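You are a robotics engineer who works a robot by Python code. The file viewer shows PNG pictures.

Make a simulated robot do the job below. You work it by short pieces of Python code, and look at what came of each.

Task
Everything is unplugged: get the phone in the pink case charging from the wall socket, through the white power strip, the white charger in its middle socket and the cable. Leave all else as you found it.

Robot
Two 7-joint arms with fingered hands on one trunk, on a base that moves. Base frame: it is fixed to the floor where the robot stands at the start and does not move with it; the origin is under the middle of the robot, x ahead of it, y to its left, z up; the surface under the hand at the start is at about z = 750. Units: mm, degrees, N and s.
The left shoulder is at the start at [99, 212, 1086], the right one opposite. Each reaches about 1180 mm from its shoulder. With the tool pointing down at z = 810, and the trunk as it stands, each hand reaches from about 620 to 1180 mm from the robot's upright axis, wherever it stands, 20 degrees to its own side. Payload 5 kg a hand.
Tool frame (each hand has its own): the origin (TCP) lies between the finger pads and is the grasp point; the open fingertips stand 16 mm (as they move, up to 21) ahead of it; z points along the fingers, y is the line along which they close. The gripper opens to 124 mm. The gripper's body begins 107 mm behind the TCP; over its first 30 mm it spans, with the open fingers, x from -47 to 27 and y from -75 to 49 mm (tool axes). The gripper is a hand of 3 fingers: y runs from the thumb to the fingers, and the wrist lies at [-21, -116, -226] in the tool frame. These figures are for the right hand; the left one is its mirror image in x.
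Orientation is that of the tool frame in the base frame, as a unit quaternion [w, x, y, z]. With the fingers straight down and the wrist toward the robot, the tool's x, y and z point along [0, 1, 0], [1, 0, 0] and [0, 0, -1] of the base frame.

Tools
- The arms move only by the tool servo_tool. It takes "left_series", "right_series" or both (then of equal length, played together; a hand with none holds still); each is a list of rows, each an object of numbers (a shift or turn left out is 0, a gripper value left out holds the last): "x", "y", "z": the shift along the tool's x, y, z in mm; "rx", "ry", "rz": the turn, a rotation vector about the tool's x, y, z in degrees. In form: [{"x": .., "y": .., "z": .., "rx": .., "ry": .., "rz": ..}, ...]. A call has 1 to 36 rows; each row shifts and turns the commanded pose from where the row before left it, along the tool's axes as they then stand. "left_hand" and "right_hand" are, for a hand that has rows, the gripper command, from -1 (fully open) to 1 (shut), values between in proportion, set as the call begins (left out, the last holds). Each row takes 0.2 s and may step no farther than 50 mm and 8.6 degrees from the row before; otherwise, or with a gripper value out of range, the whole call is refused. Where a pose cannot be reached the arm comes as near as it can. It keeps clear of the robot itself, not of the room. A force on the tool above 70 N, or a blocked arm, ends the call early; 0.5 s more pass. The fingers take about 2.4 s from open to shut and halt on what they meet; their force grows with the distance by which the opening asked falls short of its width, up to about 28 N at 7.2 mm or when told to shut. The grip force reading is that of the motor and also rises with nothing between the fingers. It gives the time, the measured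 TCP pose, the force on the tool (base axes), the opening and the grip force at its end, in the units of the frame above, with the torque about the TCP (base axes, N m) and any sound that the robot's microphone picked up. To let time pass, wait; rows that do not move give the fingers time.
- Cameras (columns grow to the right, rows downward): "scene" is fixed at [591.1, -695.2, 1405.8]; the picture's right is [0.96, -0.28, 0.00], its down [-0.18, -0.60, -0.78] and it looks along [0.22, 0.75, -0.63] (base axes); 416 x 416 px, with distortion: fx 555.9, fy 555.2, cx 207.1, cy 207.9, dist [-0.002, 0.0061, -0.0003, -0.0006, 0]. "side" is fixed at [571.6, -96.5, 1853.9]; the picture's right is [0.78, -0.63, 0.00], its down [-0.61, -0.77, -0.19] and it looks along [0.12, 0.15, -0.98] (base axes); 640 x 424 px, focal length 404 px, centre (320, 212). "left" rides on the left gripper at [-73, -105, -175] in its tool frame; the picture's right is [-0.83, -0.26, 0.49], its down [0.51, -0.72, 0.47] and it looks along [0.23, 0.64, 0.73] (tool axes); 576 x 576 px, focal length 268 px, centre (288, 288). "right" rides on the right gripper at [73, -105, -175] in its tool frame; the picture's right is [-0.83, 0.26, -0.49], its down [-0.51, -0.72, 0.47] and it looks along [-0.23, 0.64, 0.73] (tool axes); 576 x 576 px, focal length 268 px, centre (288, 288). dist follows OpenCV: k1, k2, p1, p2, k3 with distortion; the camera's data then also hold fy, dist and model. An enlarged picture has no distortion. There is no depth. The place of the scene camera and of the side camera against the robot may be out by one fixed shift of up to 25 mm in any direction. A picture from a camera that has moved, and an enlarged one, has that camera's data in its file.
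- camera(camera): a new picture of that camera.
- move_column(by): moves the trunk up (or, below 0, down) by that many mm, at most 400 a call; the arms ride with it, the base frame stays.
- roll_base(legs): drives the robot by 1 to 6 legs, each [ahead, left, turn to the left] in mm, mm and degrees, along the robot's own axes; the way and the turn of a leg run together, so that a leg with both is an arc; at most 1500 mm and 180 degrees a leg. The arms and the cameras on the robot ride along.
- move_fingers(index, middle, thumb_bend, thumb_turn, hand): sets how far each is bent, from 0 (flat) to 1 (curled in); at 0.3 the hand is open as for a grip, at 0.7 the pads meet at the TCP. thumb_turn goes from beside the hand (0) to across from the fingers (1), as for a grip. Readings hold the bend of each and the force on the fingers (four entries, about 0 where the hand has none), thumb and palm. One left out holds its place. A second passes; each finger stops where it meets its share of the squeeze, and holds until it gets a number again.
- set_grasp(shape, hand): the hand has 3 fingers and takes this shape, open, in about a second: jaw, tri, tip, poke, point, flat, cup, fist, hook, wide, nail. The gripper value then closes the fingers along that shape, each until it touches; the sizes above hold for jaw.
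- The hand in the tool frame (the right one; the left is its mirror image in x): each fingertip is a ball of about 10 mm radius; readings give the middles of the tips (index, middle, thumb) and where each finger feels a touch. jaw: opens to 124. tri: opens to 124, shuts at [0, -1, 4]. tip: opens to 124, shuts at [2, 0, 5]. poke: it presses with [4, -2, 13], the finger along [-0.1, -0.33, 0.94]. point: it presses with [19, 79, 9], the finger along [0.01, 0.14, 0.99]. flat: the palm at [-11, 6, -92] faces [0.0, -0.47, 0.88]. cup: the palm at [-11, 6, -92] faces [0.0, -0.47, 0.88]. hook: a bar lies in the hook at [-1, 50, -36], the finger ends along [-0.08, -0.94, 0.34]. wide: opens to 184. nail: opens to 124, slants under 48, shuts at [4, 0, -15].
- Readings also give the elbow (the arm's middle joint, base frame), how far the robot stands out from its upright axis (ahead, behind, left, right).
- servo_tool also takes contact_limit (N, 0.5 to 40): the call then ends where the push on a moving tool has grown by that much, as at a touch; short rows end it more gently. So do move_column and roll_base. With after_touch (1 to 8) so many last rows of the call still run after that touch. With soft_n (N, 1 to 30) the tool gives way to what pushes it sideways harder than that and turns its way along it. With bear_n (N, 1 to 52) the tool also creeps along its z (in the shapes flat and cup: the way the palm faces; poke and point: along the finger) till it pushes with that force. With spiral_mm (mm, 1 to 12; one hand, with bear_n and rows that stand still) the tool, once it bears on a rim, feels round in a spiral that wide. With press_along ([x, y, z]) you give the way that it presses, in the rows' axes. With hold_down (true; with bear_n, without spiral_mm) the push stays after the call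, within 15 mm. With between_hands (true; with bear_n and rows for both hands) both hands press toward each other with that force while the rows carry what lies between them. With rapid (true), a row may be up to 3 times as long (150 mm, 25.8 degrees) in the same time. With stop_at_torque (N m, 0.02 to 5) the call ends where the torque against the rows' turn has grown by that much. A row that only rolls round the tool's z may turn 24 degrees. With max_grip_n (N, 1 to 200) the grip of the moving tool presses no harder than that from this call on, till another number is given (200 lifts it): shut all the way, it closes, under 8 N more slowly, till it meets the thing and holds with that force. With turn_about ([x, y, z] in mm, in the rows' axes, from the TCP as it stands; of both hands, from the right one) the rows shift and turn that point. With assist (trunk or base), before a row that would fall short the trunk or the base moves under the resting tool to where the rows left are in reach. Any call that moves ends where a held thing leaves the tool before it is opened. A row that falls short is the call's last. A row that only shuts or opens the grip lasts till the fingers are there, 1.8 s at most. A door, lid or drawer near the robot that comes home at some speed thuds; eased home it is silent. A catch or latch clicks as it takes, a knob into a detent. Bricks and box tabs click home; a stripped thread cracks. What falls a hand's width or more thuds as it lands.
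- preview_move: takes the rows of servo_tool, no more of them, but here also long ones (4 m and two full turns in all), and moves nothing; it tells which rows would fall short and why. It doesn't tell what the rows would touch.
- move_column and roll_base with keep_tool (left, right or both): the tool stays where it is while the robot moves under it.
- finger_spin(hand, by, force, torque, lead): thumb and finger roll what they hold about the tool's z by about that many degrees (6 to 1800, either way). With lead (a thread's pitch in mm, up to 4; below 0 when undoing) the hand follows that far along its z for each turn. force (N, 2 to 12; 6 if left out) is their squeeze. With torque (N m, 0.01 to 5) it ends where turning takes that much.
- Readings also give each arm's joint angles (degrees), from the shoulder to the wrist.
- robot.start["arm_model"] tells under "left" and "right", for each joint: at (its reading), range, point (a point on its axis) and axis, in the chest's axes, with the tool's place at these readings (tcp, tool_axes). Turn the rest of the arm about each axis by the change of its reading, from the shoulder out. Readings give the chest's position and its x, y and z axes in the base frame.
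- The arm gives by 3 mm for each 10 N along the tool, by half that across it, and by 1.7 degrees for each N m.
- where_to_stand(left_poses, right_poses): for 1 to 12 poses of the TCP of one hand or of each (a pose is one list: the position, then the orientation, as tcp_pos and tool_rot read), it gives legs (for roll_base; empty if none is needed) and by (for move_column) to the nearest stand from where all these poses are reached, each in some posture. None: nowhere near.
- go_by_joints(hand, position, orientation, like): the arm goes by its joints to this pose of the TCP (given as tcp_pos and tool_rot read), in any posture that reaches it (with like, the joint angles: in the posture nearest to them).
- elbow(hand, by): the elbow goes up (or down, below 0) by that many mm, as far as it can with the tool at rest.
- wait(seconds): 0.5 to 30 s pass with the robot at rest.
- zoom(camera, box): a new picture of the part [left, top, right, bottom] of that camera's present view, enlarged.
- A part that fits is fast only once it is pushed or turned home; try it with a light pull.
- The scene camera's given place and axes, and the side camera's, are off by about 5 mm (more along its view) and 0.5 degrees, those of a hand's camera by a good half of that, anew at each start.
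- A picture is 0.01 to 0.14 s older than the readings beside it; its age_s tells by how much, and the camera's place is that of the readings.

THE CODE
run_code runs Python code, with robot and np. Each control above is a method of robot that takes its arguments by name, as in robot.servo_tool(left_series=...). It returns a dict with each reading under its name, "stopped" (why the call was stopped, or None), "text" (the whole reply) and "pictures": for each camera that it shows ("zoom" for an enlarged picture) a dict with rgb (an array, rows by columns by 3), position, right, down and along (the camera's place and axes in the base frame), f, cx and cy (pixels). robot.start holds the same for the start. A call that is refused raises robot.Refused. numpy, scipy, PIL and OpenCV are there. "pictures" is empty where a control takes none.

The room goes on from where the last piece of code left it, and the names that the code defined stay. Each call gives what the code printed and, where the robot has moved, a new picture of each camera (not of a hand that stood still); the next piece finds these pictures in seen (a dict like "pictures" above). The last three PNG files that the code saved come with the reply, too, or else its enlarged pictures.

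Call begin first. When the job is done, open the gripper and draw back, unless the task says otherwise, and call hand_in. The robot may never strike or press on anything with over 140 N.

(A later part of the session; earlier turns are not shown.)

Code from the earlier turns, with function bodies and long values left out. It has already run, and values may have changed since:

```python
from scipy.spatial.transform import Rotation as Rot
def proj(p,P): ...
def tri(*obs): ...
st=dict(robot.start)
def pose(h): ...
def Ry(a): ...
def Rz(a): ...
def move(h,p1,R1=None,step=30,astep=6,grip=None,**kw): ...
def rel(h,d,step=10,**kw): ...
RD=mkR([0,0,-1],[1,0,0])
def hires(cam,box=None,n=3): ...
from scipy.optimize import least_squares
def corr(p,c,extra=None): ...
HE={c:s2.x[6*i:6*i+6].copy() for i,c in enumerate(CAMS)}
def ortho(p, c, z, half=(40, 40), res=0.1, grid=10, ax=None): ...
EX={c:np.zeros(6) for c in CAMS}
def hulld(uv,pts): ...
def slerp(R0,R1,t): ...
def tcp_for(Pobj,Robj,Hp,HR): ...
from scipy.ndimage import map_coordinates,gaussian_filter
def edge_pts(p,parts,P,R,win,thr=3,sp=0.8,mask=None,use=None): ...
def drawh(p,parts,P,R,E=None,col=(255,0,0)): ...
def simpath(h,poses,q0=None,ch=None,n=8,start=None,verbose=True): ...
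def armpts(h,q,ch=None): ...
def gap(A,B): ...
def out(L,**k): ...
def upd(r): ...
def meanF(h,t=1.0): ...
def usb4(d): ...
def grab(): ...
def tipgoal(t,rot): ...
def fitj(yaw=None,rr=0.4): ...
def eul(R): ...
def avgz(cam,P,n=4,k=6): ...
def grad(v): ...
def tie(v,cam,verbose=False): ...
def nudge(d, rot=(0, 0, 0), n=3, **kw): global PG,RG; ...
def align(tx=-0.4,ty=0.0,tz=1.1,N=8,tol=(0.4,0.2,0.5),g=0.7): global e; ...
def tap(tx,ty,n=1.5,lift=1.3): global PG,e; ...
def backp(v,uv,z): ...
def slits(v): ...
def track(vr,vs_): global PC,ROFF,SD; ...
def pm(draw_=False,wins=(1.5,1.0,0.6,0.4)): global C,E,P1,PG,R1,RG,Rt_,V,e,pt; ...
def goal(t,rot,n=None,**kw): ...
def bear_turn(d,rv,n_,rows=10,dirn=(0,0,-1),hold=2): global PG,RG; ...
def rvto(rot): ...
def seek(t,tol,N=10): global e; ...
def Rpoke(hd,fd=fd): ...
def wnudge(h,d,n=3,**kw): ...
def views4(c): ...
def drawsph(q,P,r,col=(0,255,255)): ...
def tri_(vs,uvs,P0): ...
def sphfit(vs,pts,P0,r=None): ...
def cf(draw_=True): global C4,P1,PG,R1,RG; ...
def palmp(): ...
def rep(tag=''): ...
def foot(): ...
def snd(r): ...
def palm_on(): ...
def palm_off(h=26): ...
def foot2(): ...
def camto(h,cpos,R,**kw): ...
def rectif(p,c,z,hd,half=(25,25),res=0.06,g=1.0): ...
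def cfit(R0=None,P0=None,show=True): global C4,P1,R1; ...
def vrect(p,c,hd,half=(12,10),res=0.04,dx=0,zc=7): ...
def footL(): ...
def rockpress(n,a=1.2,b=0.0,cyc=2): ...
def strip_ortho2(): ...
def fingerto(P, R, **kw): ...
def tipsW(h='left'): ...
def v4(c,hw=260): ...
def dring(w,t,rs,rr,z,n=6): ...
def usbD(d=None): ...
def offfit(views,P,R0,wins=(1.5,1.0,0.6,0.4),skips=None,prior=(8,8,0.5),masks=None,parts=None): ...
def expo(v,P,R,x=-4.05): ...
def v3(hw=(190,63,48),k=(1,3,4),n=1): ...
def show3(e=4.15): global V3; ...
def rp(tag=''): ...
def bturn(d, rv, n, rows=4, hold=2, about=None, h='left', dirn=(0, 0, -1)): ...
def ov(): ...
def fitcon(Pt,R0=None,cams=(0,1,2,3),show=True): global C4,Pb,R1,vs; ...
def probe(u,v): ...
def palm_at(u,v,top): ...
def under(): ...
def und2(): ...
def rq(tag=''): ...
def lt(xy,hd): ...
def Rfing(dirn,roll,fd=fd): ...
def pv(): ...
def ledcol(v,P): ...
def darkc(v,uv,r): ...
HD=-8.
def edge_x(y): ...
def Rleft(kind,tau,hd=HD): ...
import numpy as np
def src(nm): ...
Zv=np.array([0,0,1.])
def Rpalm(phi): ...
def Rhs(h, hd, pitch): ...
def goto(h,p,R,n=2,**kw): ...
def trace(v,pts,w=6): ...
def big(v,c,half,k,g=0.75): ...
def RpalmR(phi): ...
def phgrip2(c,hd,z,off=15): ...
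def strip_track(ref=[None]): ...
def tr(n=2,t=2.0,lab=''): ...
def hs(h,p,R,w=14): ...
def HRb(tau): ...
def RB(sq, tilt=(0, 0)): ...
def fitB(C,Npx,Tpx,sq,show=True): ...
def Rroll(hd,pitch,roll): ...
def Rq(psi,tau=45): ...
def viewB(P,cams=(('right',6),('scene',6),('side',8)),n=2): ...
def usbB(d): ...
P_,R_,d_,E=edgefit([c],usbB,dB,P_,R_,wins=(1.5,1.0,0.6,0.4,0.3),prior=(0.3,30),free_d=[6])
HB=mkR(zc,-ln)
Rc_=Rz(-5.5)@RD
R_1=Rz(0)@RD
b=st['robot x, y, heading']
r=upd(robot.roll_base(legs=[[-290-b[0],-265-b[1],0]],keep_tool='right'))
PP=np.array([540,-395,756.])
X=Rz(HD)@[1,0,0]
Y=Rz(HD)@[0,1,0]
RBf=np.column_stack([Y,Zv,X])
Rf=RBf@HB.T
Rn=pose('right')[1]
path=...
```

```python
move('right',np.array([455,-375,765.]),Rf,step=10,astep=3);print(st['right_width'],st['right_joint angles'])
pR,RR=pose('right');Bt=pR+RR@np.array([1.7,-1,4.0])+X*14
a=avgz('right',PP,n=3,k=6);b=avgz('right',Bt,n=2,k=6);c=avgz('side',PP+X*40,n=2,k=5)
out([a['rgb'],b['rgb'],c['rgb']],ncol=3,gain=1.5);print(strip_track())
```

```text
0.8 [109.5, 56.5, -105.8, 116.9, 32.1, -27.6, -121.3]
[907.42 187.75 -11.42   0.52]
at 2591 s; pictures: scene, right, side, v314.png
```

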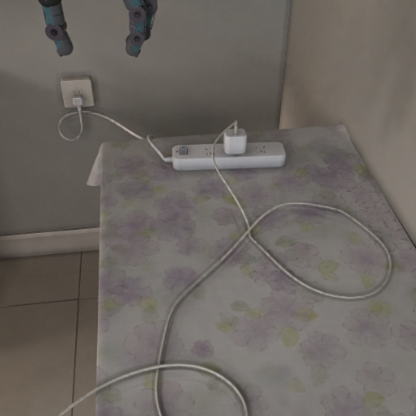

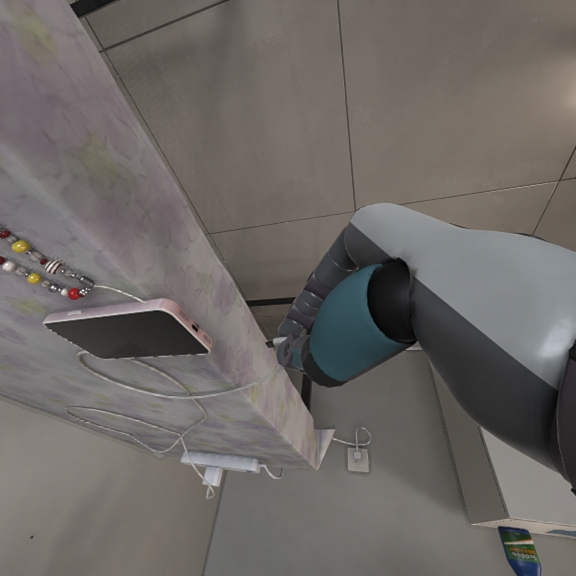

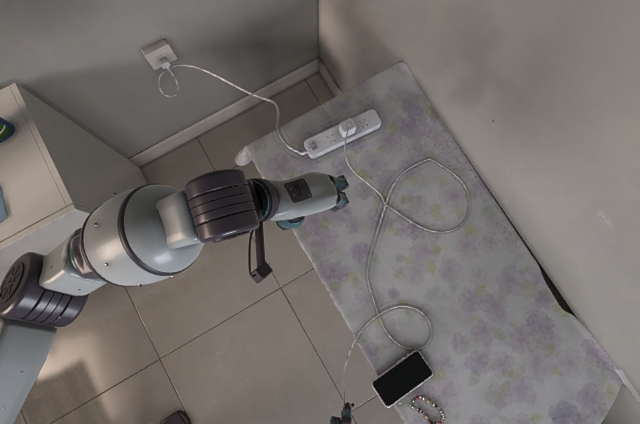

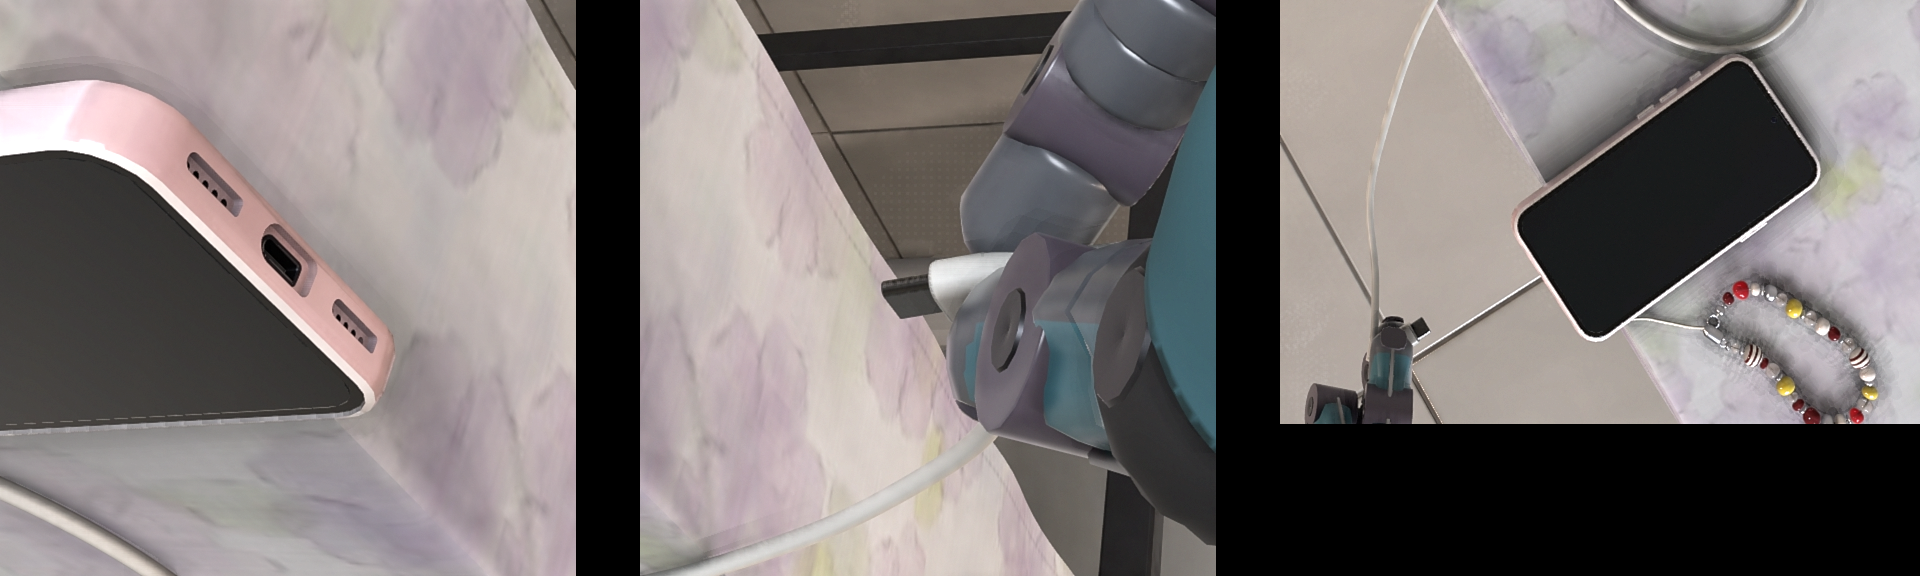

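```python
Rv=Rz(-80)@RD;pv=np.array([545,-310,830.])
path=[(np.array([600,-180,980.]),Rz(-50)@RD),(pv,Rv)]
q=simpath('left',path)
print(gap(armpts('left',q),armpts('right',np.array(st['right_joint angles']))))
if q is not None:
    for p_,R_ in path: move('left',p_,R_,step=20)
    upd(robot.wait(seconds=0.5))
    a=avgz('right',Bt,n=3,k=8);b=avgz('left',Bt,n=3,k=8)
    out([a['rgb'],b['rgb']],ncol=2,gain=1.5)
```

```text
[ 600. -180.  980.] [104.  29. -49.  81.  72. -80.  -9.] {'cab': 329, 'items': 249, 'table': 354, 'wallL': 624} [ 214.  157. 1021.]
[ 545. -310.  830.] [ 96.  20. -54.  77.  79. -76. -35.] {'cab': 334, 'items': 290, 'table': 236, 'wallL': 675} [217.  84. 948.]
89.207410253386
at 2597 s; pictures: scene, left, side, v315.png
```

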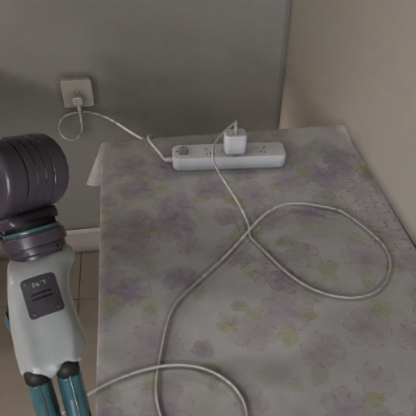

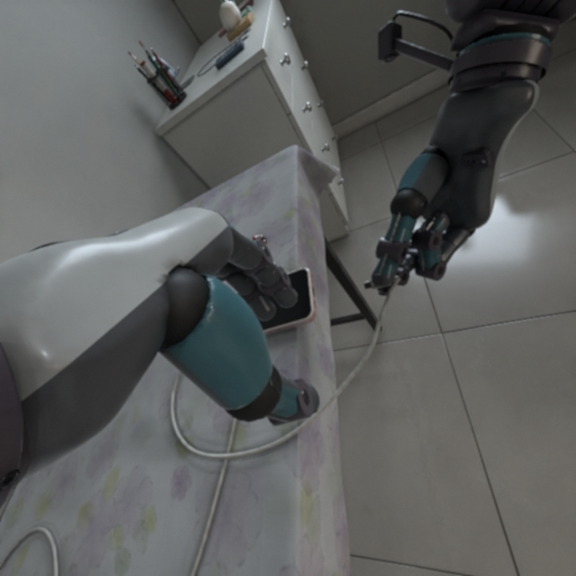

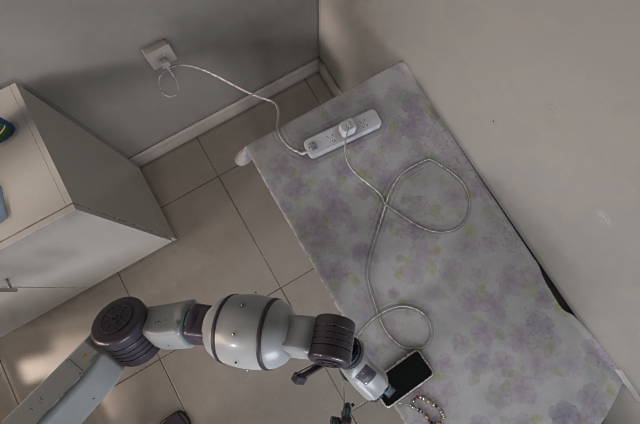

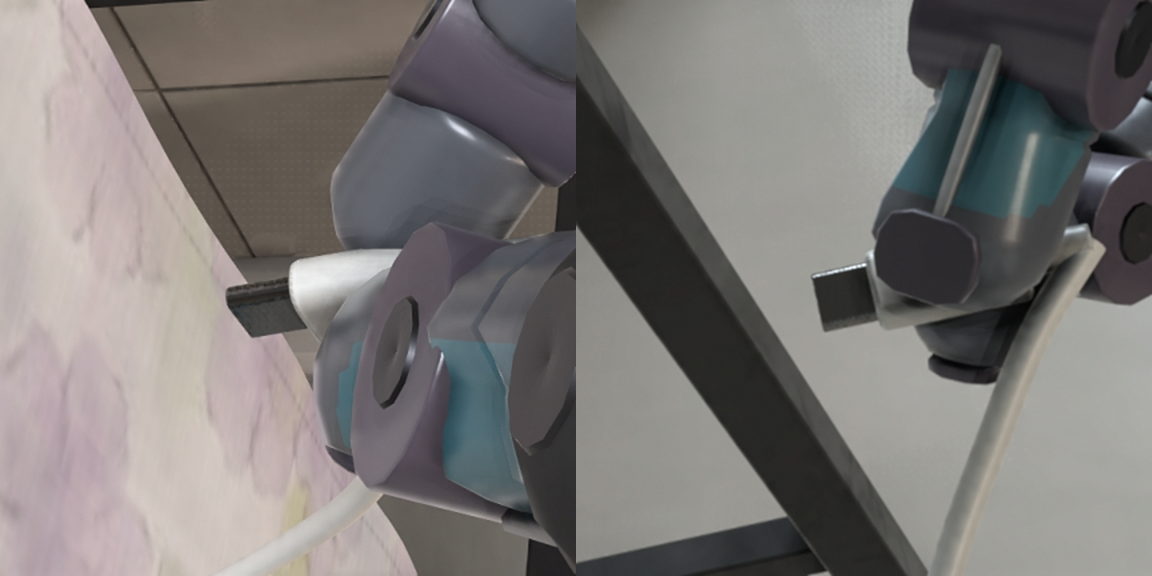

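```python
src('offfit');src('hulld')
dB=d_.copy();PBm=usbB(dB)
def fit2(views,P0,R0,masks,wins=(1.2,0.7,0.4,0.3),poff=(0.01,2.0),prot=30,ppos=3,thr=3):
    P,R=np.array(P0,float),R0.copy();offs=np.zeros((len(views),3))
    for win in wins:
        E=[edge_pts(v,PBm,P+offs[i],R,win,thr=thr,mask=masks[i],sp=0.5) for i,v in enumerate(views)]
        def get(x): return P+x[:3],Rot.from_rotvec(np.radians(x[3:6])).as_matrix()@R,offs+x[6:].reshape(-1,3)
        def f(x):
            P1,R1,o=get(x);r=[]
            for i,(p,e) in enumerate(zip(views,E)):
                s=p['f']/((P-p['position'])@p['along'])
                for k in np.unique(e[:,0]).astype(int): r.append(hulld(proj(p,PBm[k]@R1.T+P1+o[i]),e[e[:,0]==k,1:])/s)
            return np.concatenate(r+[(P1-P0)/ppos*0.1,Rot.from_matrix(R1@R0.T).as_rotvec(degrees=True)/prot,(o/np.array(poff)[:,None]).ravel()*0.1])
        s=least_squares(f,np.zeros(6+3*len(views)),loss='cauchy',f_scale=win/4,max_nfev=20);P,R,offs=get(s.x)
    print('n',[len(e) for e in E],'med',np.median(abs(s.fun)).round(3),'offs',offs[1:])
    return P,R,offs,E
T_,e=tri((a,238,312),(b,241,303));print(T_,e)
mA=[[(405,235),(345,310),(310,345),(300,576),(576,576),(576,150)]]
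mB=[[(290,200),(292,270),(310,295),(400,312),(470,275),(500,300),(576,300),(576,0),(320,0)],[(455,290),(576,200),(576,576),(380,576)]]
R0=pose('right')[1]@HB
P,R,offs,E=fit2([a,b],T_-7*R0[:,2],R0,[mA,mB],wins=(1.5,1.0,0.6,0.4,0.3))
out([big(drawh(a,PBm,P,R,E[0]),(320,300),130,3),big(drawh(b,PBm,P+offs[1],R,E[1]),(360,290),150,3)],ncol=2)
print('B rel. to ideal (deg about X,Y,Z):',np.column_stack([X,Y,Zv]).T@Rot.from_matrix(R@RBf.T).as_rotvec(degrees=True))
p_,R_h=pose('right');print('in tool',R_h.T@(P-p_),'pinch in B',R.T@(p_+R_h@[1.7,-1,4.0]-P))
```

```text
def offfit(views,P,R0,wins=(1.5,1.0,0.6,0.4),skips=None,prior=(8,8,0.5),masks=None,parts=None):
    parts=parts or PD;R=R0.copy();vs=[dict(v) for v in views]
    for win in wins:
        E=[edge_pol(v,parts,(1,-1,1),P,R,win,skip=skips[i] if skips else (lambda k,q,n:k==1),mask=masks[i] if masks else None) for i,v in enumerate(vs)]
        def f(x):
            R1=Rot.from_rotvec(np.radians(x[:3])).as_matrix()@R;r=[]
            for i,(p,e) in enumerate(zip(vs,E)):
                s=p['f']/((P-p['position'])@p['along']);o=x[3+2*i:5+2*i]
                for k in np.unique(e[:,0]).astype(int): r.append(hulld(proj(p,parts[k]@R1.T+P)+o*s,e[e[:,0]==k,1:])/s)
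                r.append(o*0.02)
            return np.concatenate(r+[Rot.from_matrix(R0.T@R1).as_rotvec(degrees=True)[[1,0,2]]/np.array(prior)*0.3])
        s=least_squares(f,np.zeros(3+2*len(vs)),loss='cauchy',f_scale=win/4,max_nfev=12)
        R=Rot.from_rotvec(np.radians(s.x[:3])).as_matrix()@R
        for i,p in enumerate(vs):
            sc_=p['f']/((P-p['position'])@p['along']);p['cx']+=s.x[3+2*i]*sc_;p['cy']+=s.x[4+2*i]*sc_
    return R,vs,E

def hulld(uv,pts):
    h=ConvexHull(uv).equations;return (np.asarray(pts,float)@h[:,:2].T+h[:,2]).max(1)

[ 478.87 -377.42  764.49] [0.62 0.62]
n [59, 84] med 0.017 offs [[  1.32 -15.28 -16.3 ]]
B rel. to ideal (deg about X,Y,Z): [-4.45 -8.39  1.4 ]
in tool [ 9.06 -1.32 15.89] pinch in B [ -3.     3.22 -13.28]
at 2597 s; pictures: v316.png
```

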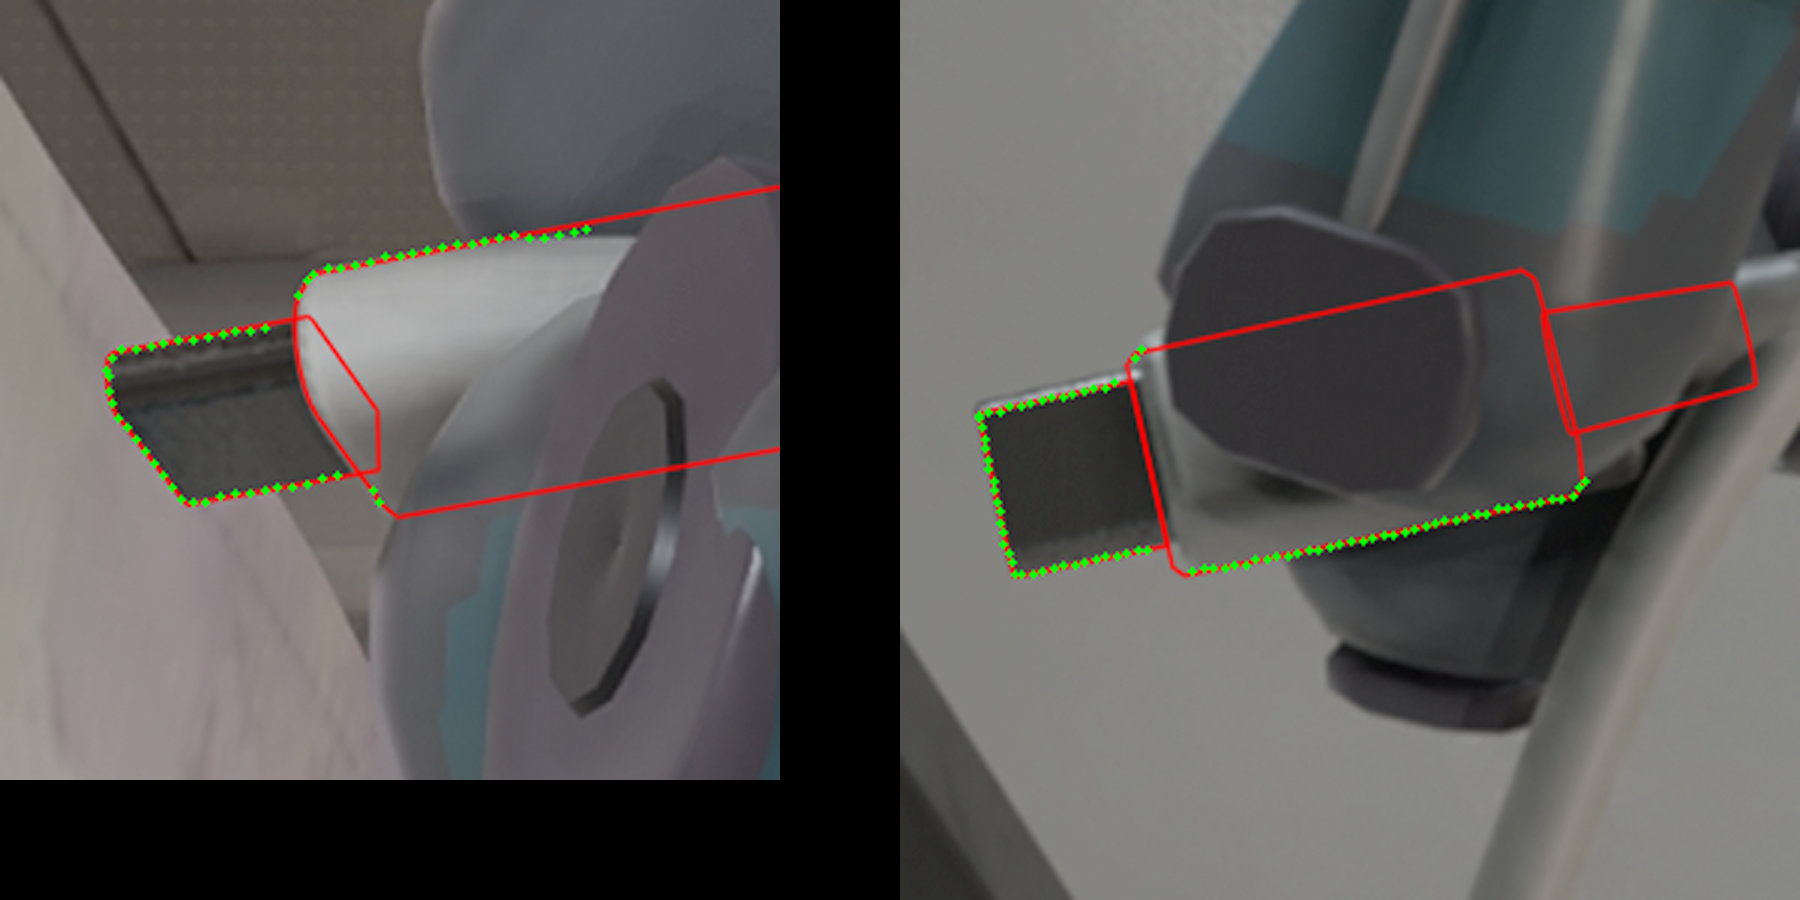

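```python
mB2=[[(290,200),(292,270),(310,295),(400,312),(470,275),(487,245),(487,200),(576,200),(576,0),(320,0)],[(465,290),(505,245),(576,200),(576,576),(380,576)],[(238,262),(295,250),(297,275),(241,282)]]
P,R,offs,E=fit2([a,b],T_-7*R0[:,2],R0,[mA,mB2],wins=(1.5,1.0,0.6,0.4,0.3),poff=(0.01,0.25),ppos=0.5)
out([big(drawh(a,PBm,P,R,E[0]),(320,300),130,3),big(drawh(b,PBm,P+offs[1],R,E[1]),(380,290),160,3)],ncol=2)
XYZ=np.column_stack([X,Y,Zv])
print('B rel. to ideal (deg about X,Y,Z):',XYZ.T@Rot.from_matrix(R@RBf.T).as_rotvec(degrees=True))
p_,R_h=pose('right');print('in tool',R_h.T@(P-p_),'pinch in B',R.T@(p_+R_h@[1.7,-1,4.0]-P),'ln in B',R.T@R_h@(np.array(st['right_fingertips'][0])-st['right_fingertips'][2]))
```

```text
n [57, 88] med 0.039 offs [[-0.    1.47  5.82]]
B rel. to ideal (deg about X,Y,Z): [-5.08 -8.18  1.53]
in tool [ 9.75 -2.53 13.66] pinch in B [ -0.8    1.94 -12.49] ln in B [  0.91 -19.84  -0.75]
at 2597 s; pictures: v317.png
```

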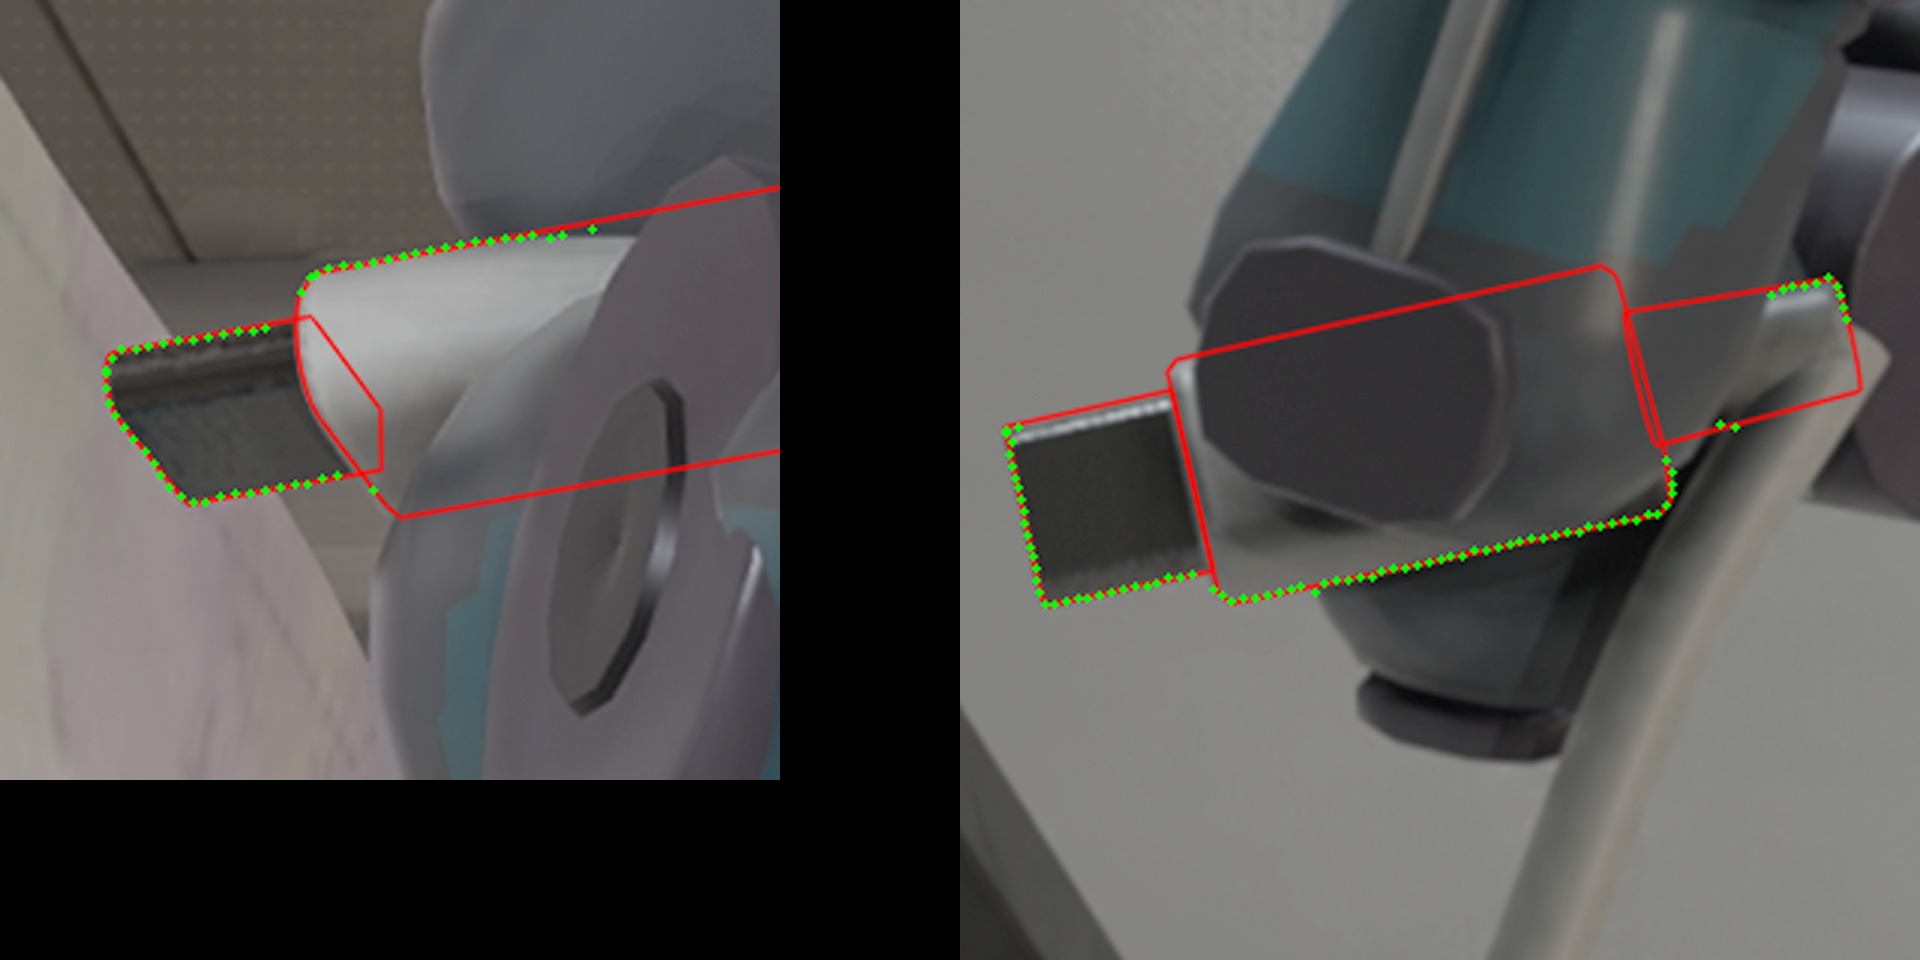

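```python
HRa=R_h.T@R;Hpa=R_h.T@(P-p_)
Rb=Rz(HD)@Ry(6.3)@RD;print(Rb)
pb=PP+X*(150.5+9.5-56)+[0,0,50]
path=[(np.array([600,-350,900.]),Rz(-45)@RD),(pb+[0,0,40],Rb),(pb,Rb),(pb-[0,0,35],Rb)]
q=simpath('left',path)
print(gap(armpts('left',q),armpts('right',np.array(st['right_joint angles']))))
if q is not None:
    for p_,R_ in path[:3]: move('left',p_,R_,step=20,grip=-0.5)
    v=hires('left',[192,192,576,576],n=1);v=corr(v,HE['left'],EX['left'])
    print(st['left_fingertips'],st['left_joint angles'])
    out([ortho(v,(615,-405),761,half=(100,70),res=0.22,grid=10)])
```

```text
[[ 0.14  0.98 -0.11]
 [ 0.99 -0.14  0.02]
 [ 0.   -0.11 -0.99]]
[ 600. -350.  900.] [102.  16. -56.  77.  59. -73.   5.] {'cab': 372, 'items': 360, 'table': 244, 'wallL': 744} [240.  49. 988.]
[ 643. -409.  846.] [104.   3. -61.  61.  38. -80.  41.] {'cab': 424, 'items': 406, 'table': 250, 'wallL': 783} [ 254.  -62. 1000.]
[ 643. -409.  806.] [102.   3. -62.  60.  37. -77.  42.] {'cab': 518, 'items': 496, 'table': 216, 'wallL': 881} [248. -63. 981.]
[ 643. -409.  771.] [100.   3. -63.  59.  36. -75.  42.] {'cab': 515, 'items': 496, 'table': 181, 'wallL': 883} [243. -66. 967.]
143.67091132358513
[[-11.4, 55.8, 5.8], [11.5, 56.0, 5.7], [0.7, -57.5, 4.0]] [101.6, 2.4, -61.5, 59.9, 36.7, -77.5, 41.5]
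at 2601 s; pictures: scene, left, side, v318.png
```

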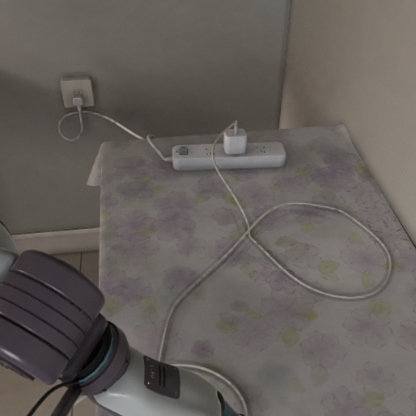

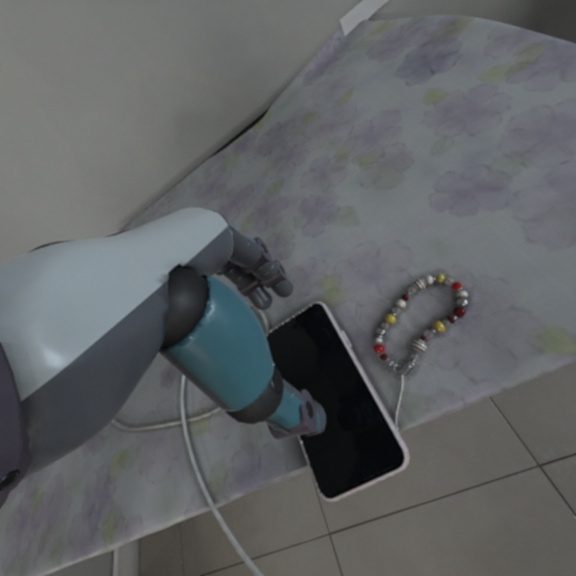

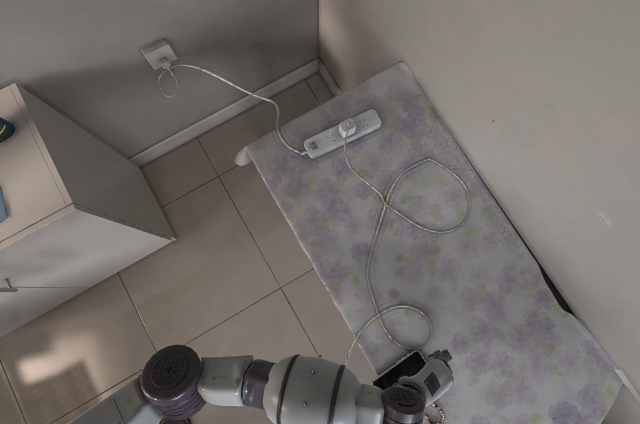

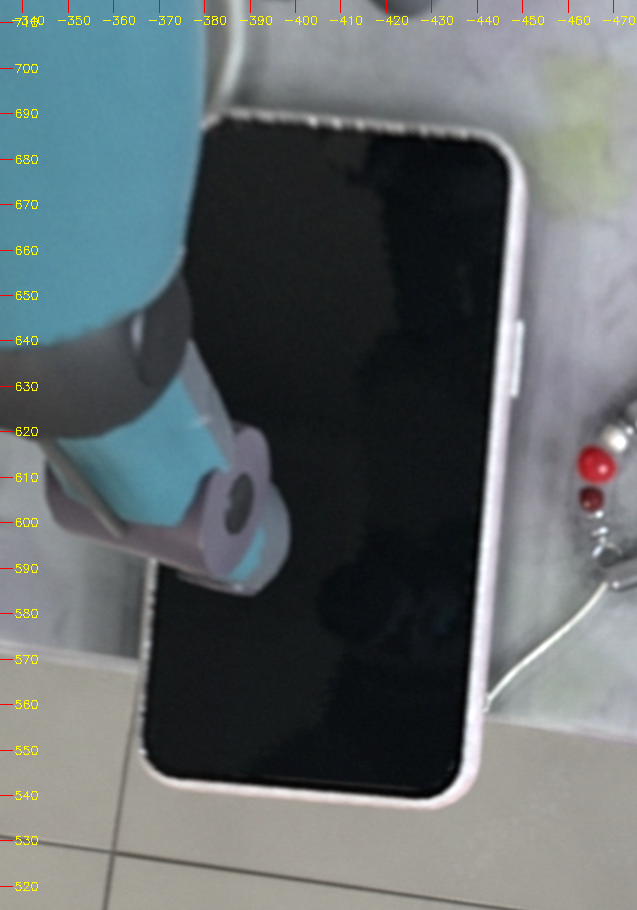

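```python
def phone_fit(v,c,hd,z=761,show=False,sides=('r','l','b','t')):
    G=gaussian_filter(np.asarray(v['rgb']).astype(float).mean(2),1.0);c=np.array(c[:2],float)
    for it in range(2):
        ex=(Rz(hd)@[1,0,0])[:2];ey=(Rz(hd)@[0,1,0])[:2];S=[]
        spec={'r':(-ey,ex,35.3,np.arange(-55,55,3.)),'l':(ey,ex,35.3,np.arange(-58,-30,2.)),'b':(-ex,ey,72.6,np.arange(-22,22,2.)),'t':(ex,ey,72.6,np.arange(-22,15,2.))}
        for k in sides:
            n,t,d,ts=spec[k]
            for s in ts:
                ds=np.arange(-4,4,0.05) if it==0 else np.arange(-1.5,1.5,0.03);Q=c+s*t+(d+ds)[:,None]*n;uv=proj(v,np.c_[Q,np.full(len(Q),z)])-0.5
                if uv.min()<2 or uv.max()>G.shape[0]-3: continue
                g=np.gradient(map_coordinates(G,[uv[:,1],uv[:,0]],order=1));j=g.argmax()
                if g[j]>0.5: S.append((*Q[j],'rlbt'.index(k)))
        S=np.array(S)
        def f(x):
            e1=(Rz(x[2])@[1,0,0])[:2];e2=(Rz(x[2])@[0,1,0])[:2];D=S[:,:2]-x[:2];N=np.array([-e2,e2,-e1,e1])[S[:,2].astype(int)]
            return np.r_[(D*N).sum(1)-np.where(S[:,2]<2,x[3],x[4]),0.3*(x[3]-35.3),0.3*(x[4]-72.6)]
        s=least_squares(f,[*c,hd,35.3,72.6],loss='cauchy',f_scale=0.15);c,hd=s.x[:2],s.x[2]
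    print('phone',np.round(s.x,2),'n',len(S),'med',np.median(abs(s.fun)).round(3));return c,hd
cP,hP=phone_fit(v,(615,-408),-4.5)
```

```text
phone [ 613.99 -406.94   -4.79   35.3    72.92] n 92 med 0.089
at 2601 s; pictures: none, as the robot has not moved
```

```python
HD=float(hP);X=Rz(HD)@[1,0,0];Y=Rz(HD)@[0,1,0];XYZ=np.column_stack([X,Y,Zv]);RBf=np.column_stack([Y,Zv,X])
cP3=np.r_[cP,0];PP=cP3-75.25*X+[0,0,756]
Rb=Rz(HD)@Ry(5.0)@RD;fm=np.array([0.05,55.9,5.75])
tgt=cP3+(75.25+9.5+3.5)*X+[0,0,763.0]
goto('left',tgt-Rb@fm+[0,0,14],Rb,step=10)
r=move('left',tgt-Rb@fm,Rb,step=3,contact_limit=2.5);print(r['stopped'],tipsW('left'))
F0L=meanF('left',1.0);M0L=np.array(st['left_moment']);print(F0L,M0L,st['left_finger forces'])
r=rel('left',-X*4.5,step=1.5);print(r['stopped'],tipsW('left'),st['left_finger forces'],r.get('left_touch'))
v=corr(hires('left',[192,192,576,576],n=1),HE['left'],EX['left']);cP,hP=phone_fit(v,cP,hP,sides=('r','b','t'))
print(strip_track())
```

```text
None [[ 700.38 -425.14  760.59]
 [ 702.53 -402.34  760.65]
 [ 589.14 -403.52  772.61]]
[-0.16 -0.05 -0.3 ] [0.02 0.   0.  ] [0.0, 0.0, 0.1, 0.0, 0.0, 0.0]
None [[ 696.81 -426.04  761.44]
 [ 698.96 -403.24  761.51]
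 [ 585.54 -404.41  773.15]] [0.3, 0.4, 0.0, 0.1, 0.0, 0.1] None
phone [ 613.57 -406.43   -4.71   35.3    72.7 ] n 78 med 0.081
[907.42 187.75 -11.42   0.51]
at 2606 s; pictures: scene, left, side, 6145_zoom.png, 6147_zoom.png
```

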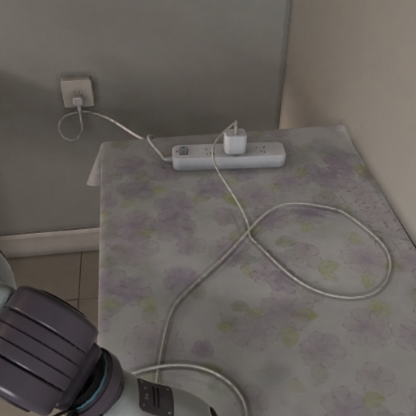

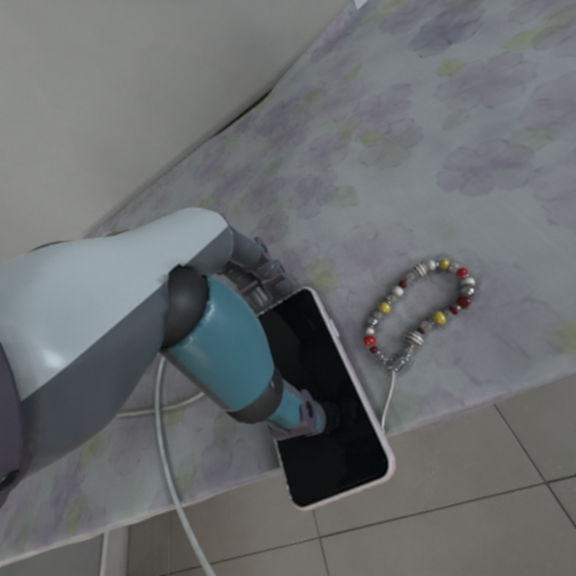

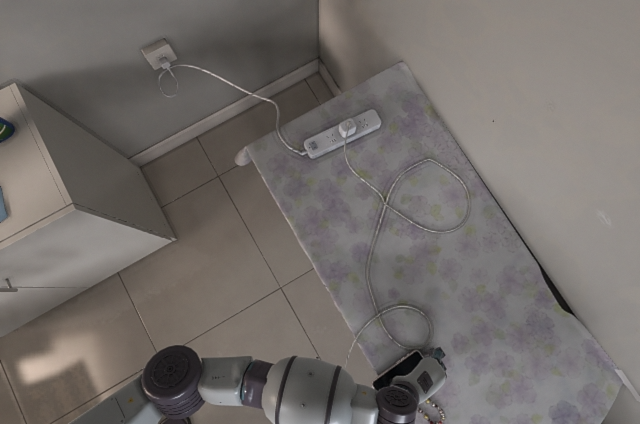

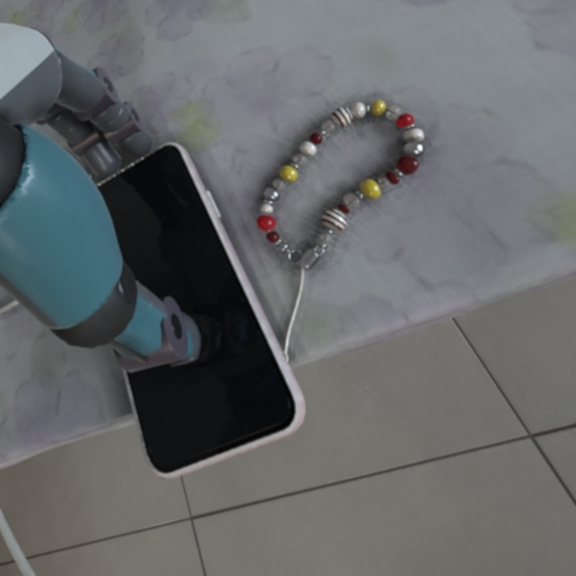

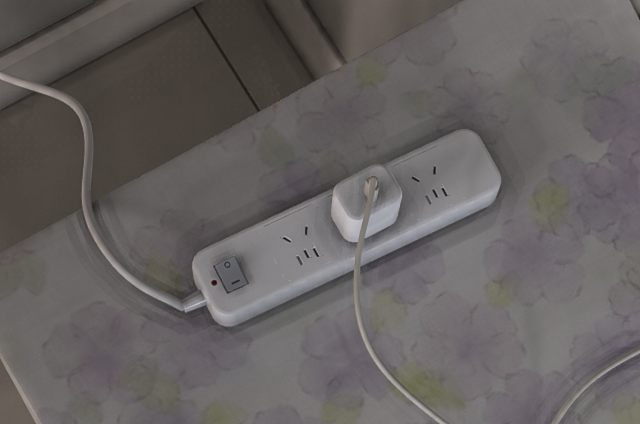

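```python
for i in range(5):
    r=rel('left',[0,0,-0.8]);F=meanF('left',0.6)-F0L
    print(np.round(F,1),np.round(np.array(st['left_moment'])-M0L,2),st['left_finger forces'],np.round(tipsW('left')[:,2],1))
    if F[2]>2.5: break
v=corr(hires('left',[192,192,576,576],n=1),HE['left'],EX['left']);cP,hP=phone_fit(v,cP,hP,sides=('r','b','t'))
print(strip_track());out([v['rgb']])
```

```text
[0.3 0.  0.4] [-0.01  0.02 -0.04] [0.2, 0.5, 0.0, 0.1, 0.3, 0.0] [762.5 762.2 772.8]
[0.6 0.2 0.2] [ 0.03 -0.01  0.02] [0.2, 0.5, 0.0, 0.0, 0.0, 0.0] [762.8 761.8 773.1]
[1.4 0.2 2.3] [0.02 0.   0.03] [0.0, 0.5, 0.0, 0.0, 1.3, 0.0] [762.4 761.4 772.7]
[1.6 0.2 4.3] [-0.03  0.03 -0.01] [0.0, 0.4, 0.0, 0.0, 2.2, 0.0] [762.  761.  772.3]
phone [ 611.1  -407.08   -4.46   35.3    72.89] n 78 med 0.078
[907.42 187.75 -11.42   0.51]
at 2611 s; pictures: scene, left, side, v319.png
```

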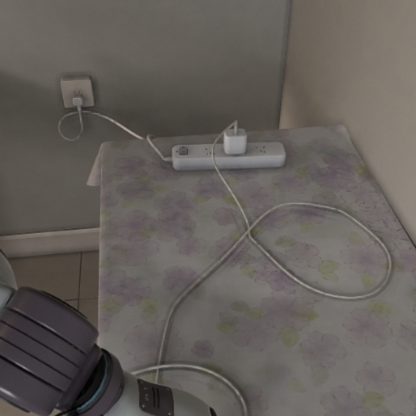

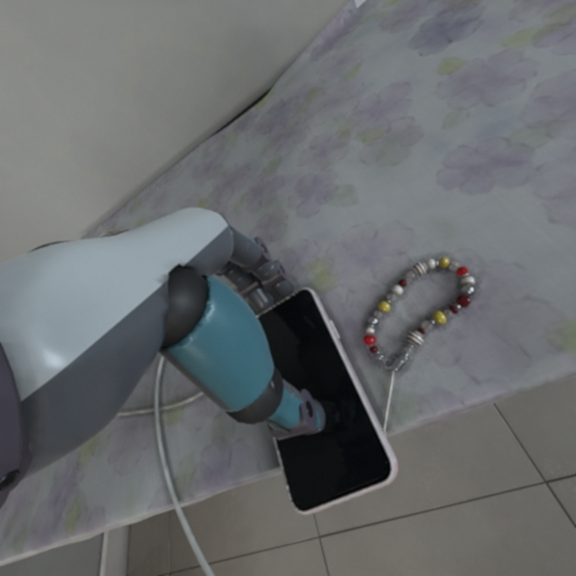

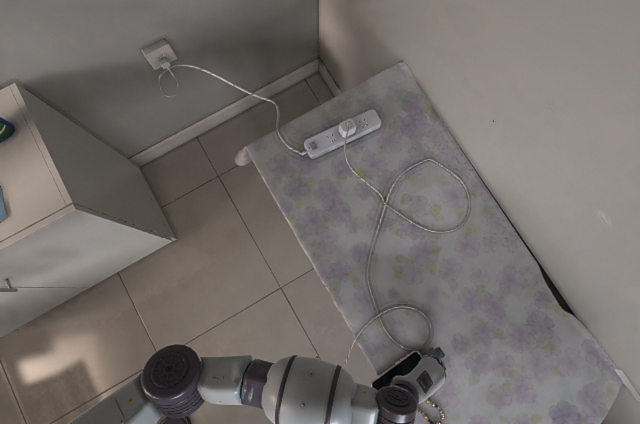

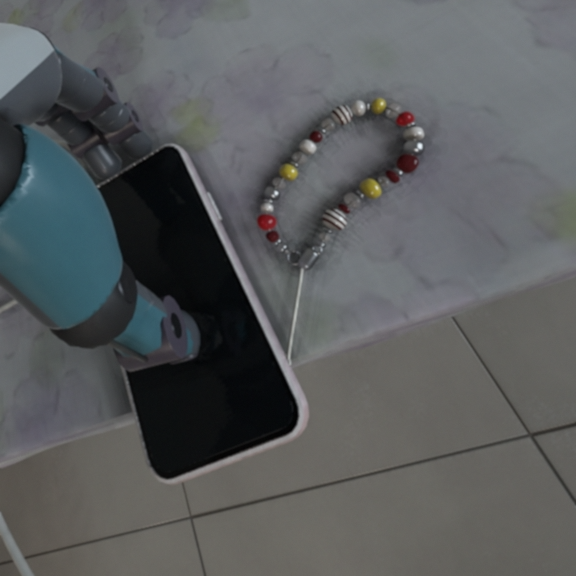

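```python
HD=float(hP);X=Rz(HD)@[1,0,0];Y=Rz(HD)@[0,1,0];XYZ=np.column_stack([X,Y,Zv]);RBf=np.column_stack([Y,Zv,X])
cP3=np.r_[cP,0];PP=cP3-75.25*X+[0,0,756];print(PP)
def toB(Ptip,RBw,**kw):
    p,R=tcp_for(np.array(Ptip)-7*RBw[:,2],RBw,Hpa,HRa);return goto('right',p,R,**kw)
p,R=tcp_for(PP-X*37,RBf,Hpa,HRa);q=simpath('right',[(p,R)])
toB(PP-X*40,RBf,step=8,astep=2);upd(robot.wait(seconds=0.5))
a=avgz('right',PP,n=4,k=8)
im1=vrect(a,np.r_[PP[:2],750],HD,half=(7,12),res=0.04,dx=0,zc=6);im2=vrect(a,np.r_[PP[:2],750],HD,half=(7,12),res=0.04,dx=1.7,zc=6)
out([big(a,(288,288),100,3),(255*(im1/255.)**0.6).astype(np.uint8),(255*(im2/255.)**0.6).astype(np.uint8)],ncol=3);print(st['right_width'],strip_track())
```

```text
[ 536.08 -401.23  756.  ]
[ 482. -399.  758.] [ 125.   54. -123.  109.   60.  -12. -136.] {'cab': 952, 'items': 963, 'table': 122, 'wallL': 1332} [  99. -846. 1129.]
0.1 [907.42 187.75 -11.42   0.51]
at 2614 s; pictures: scene, right, side, v320.png
```

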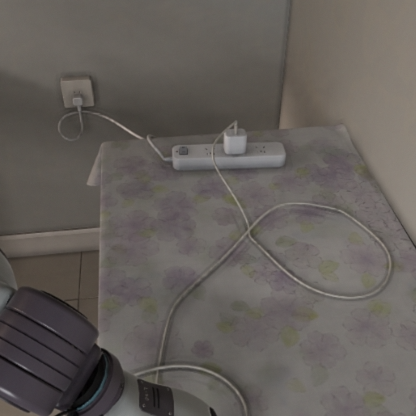

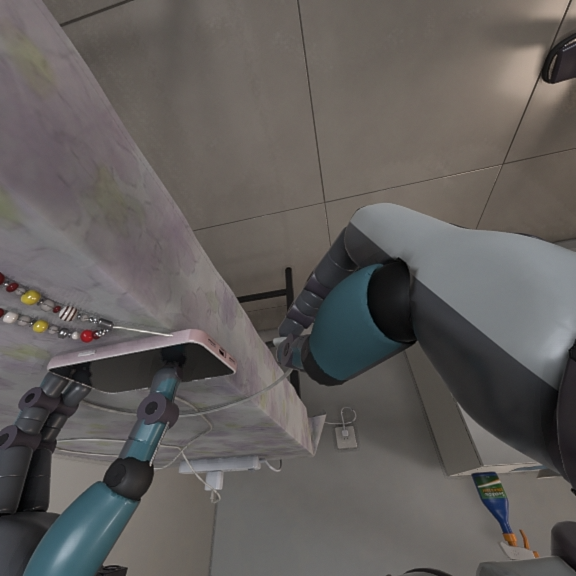

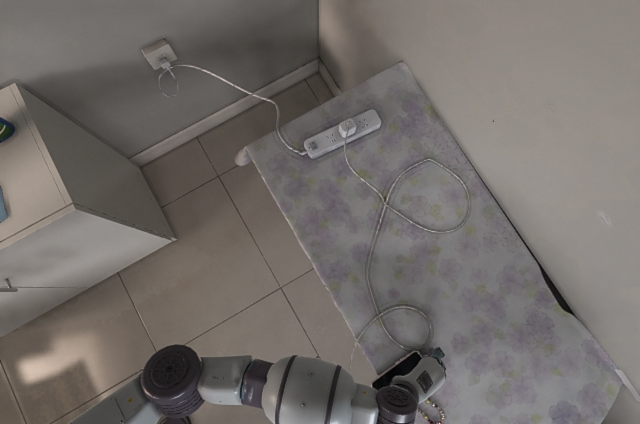

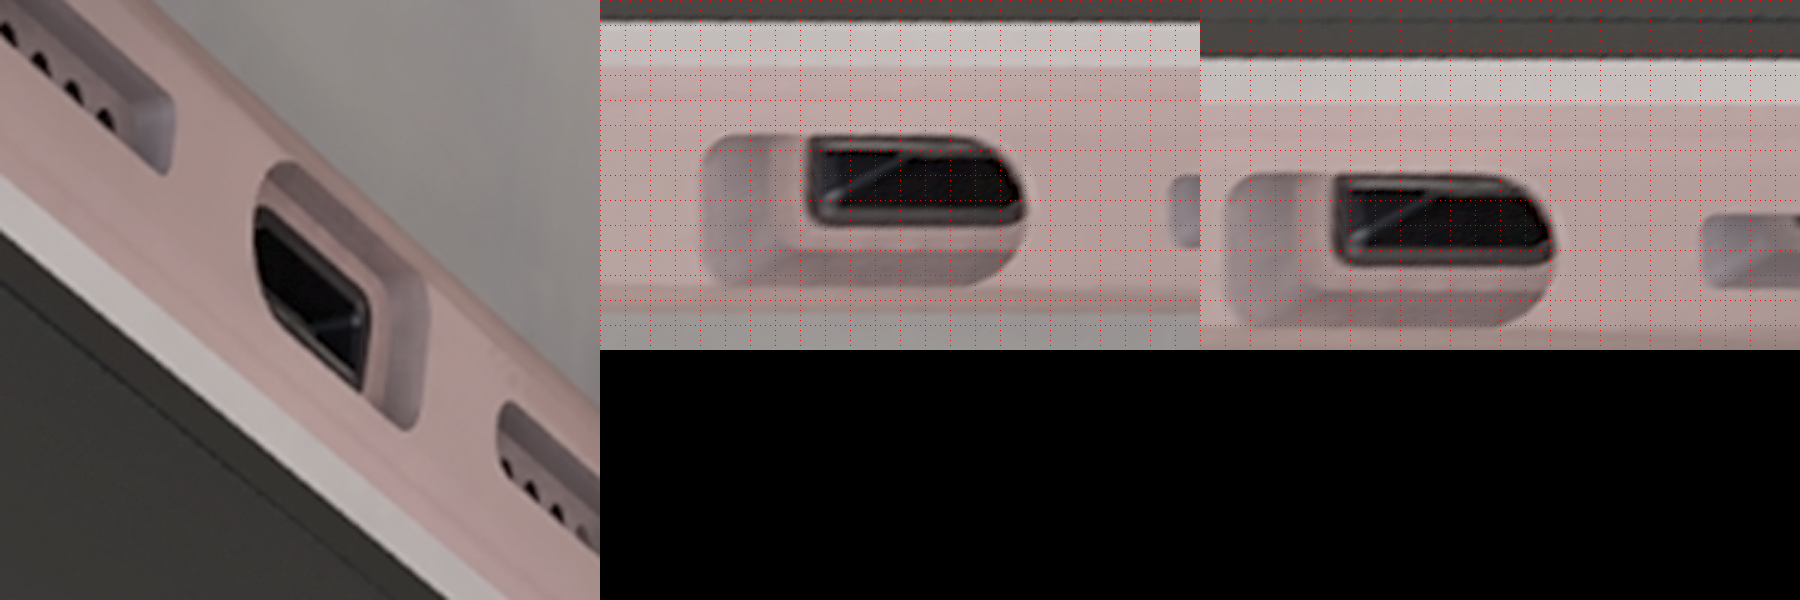

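```python
toB(PP-X*7,RBf,step=4,astep=2,contact_limit=2);upd(robot.wait(seconds=0.5))
a=avgz('right',PP-X*4,n=3,k=7);b=avgz('left',PP+X*4,n=3,k=3.6)
out([a['rgb'],b['rgb']],ncol=2,gain=1.5);print(st['right_width'],st['right_ft_force'],st['left_finger forces'])
```

```text
MISS right 3.1 0.3
0.1 [-0.1, -0.8, 0.1] [0.0, 0.8, 0.0, 0.0, 2.3, 0.0]
at 2617 s; pictures: scene, right, side, v321.png
```

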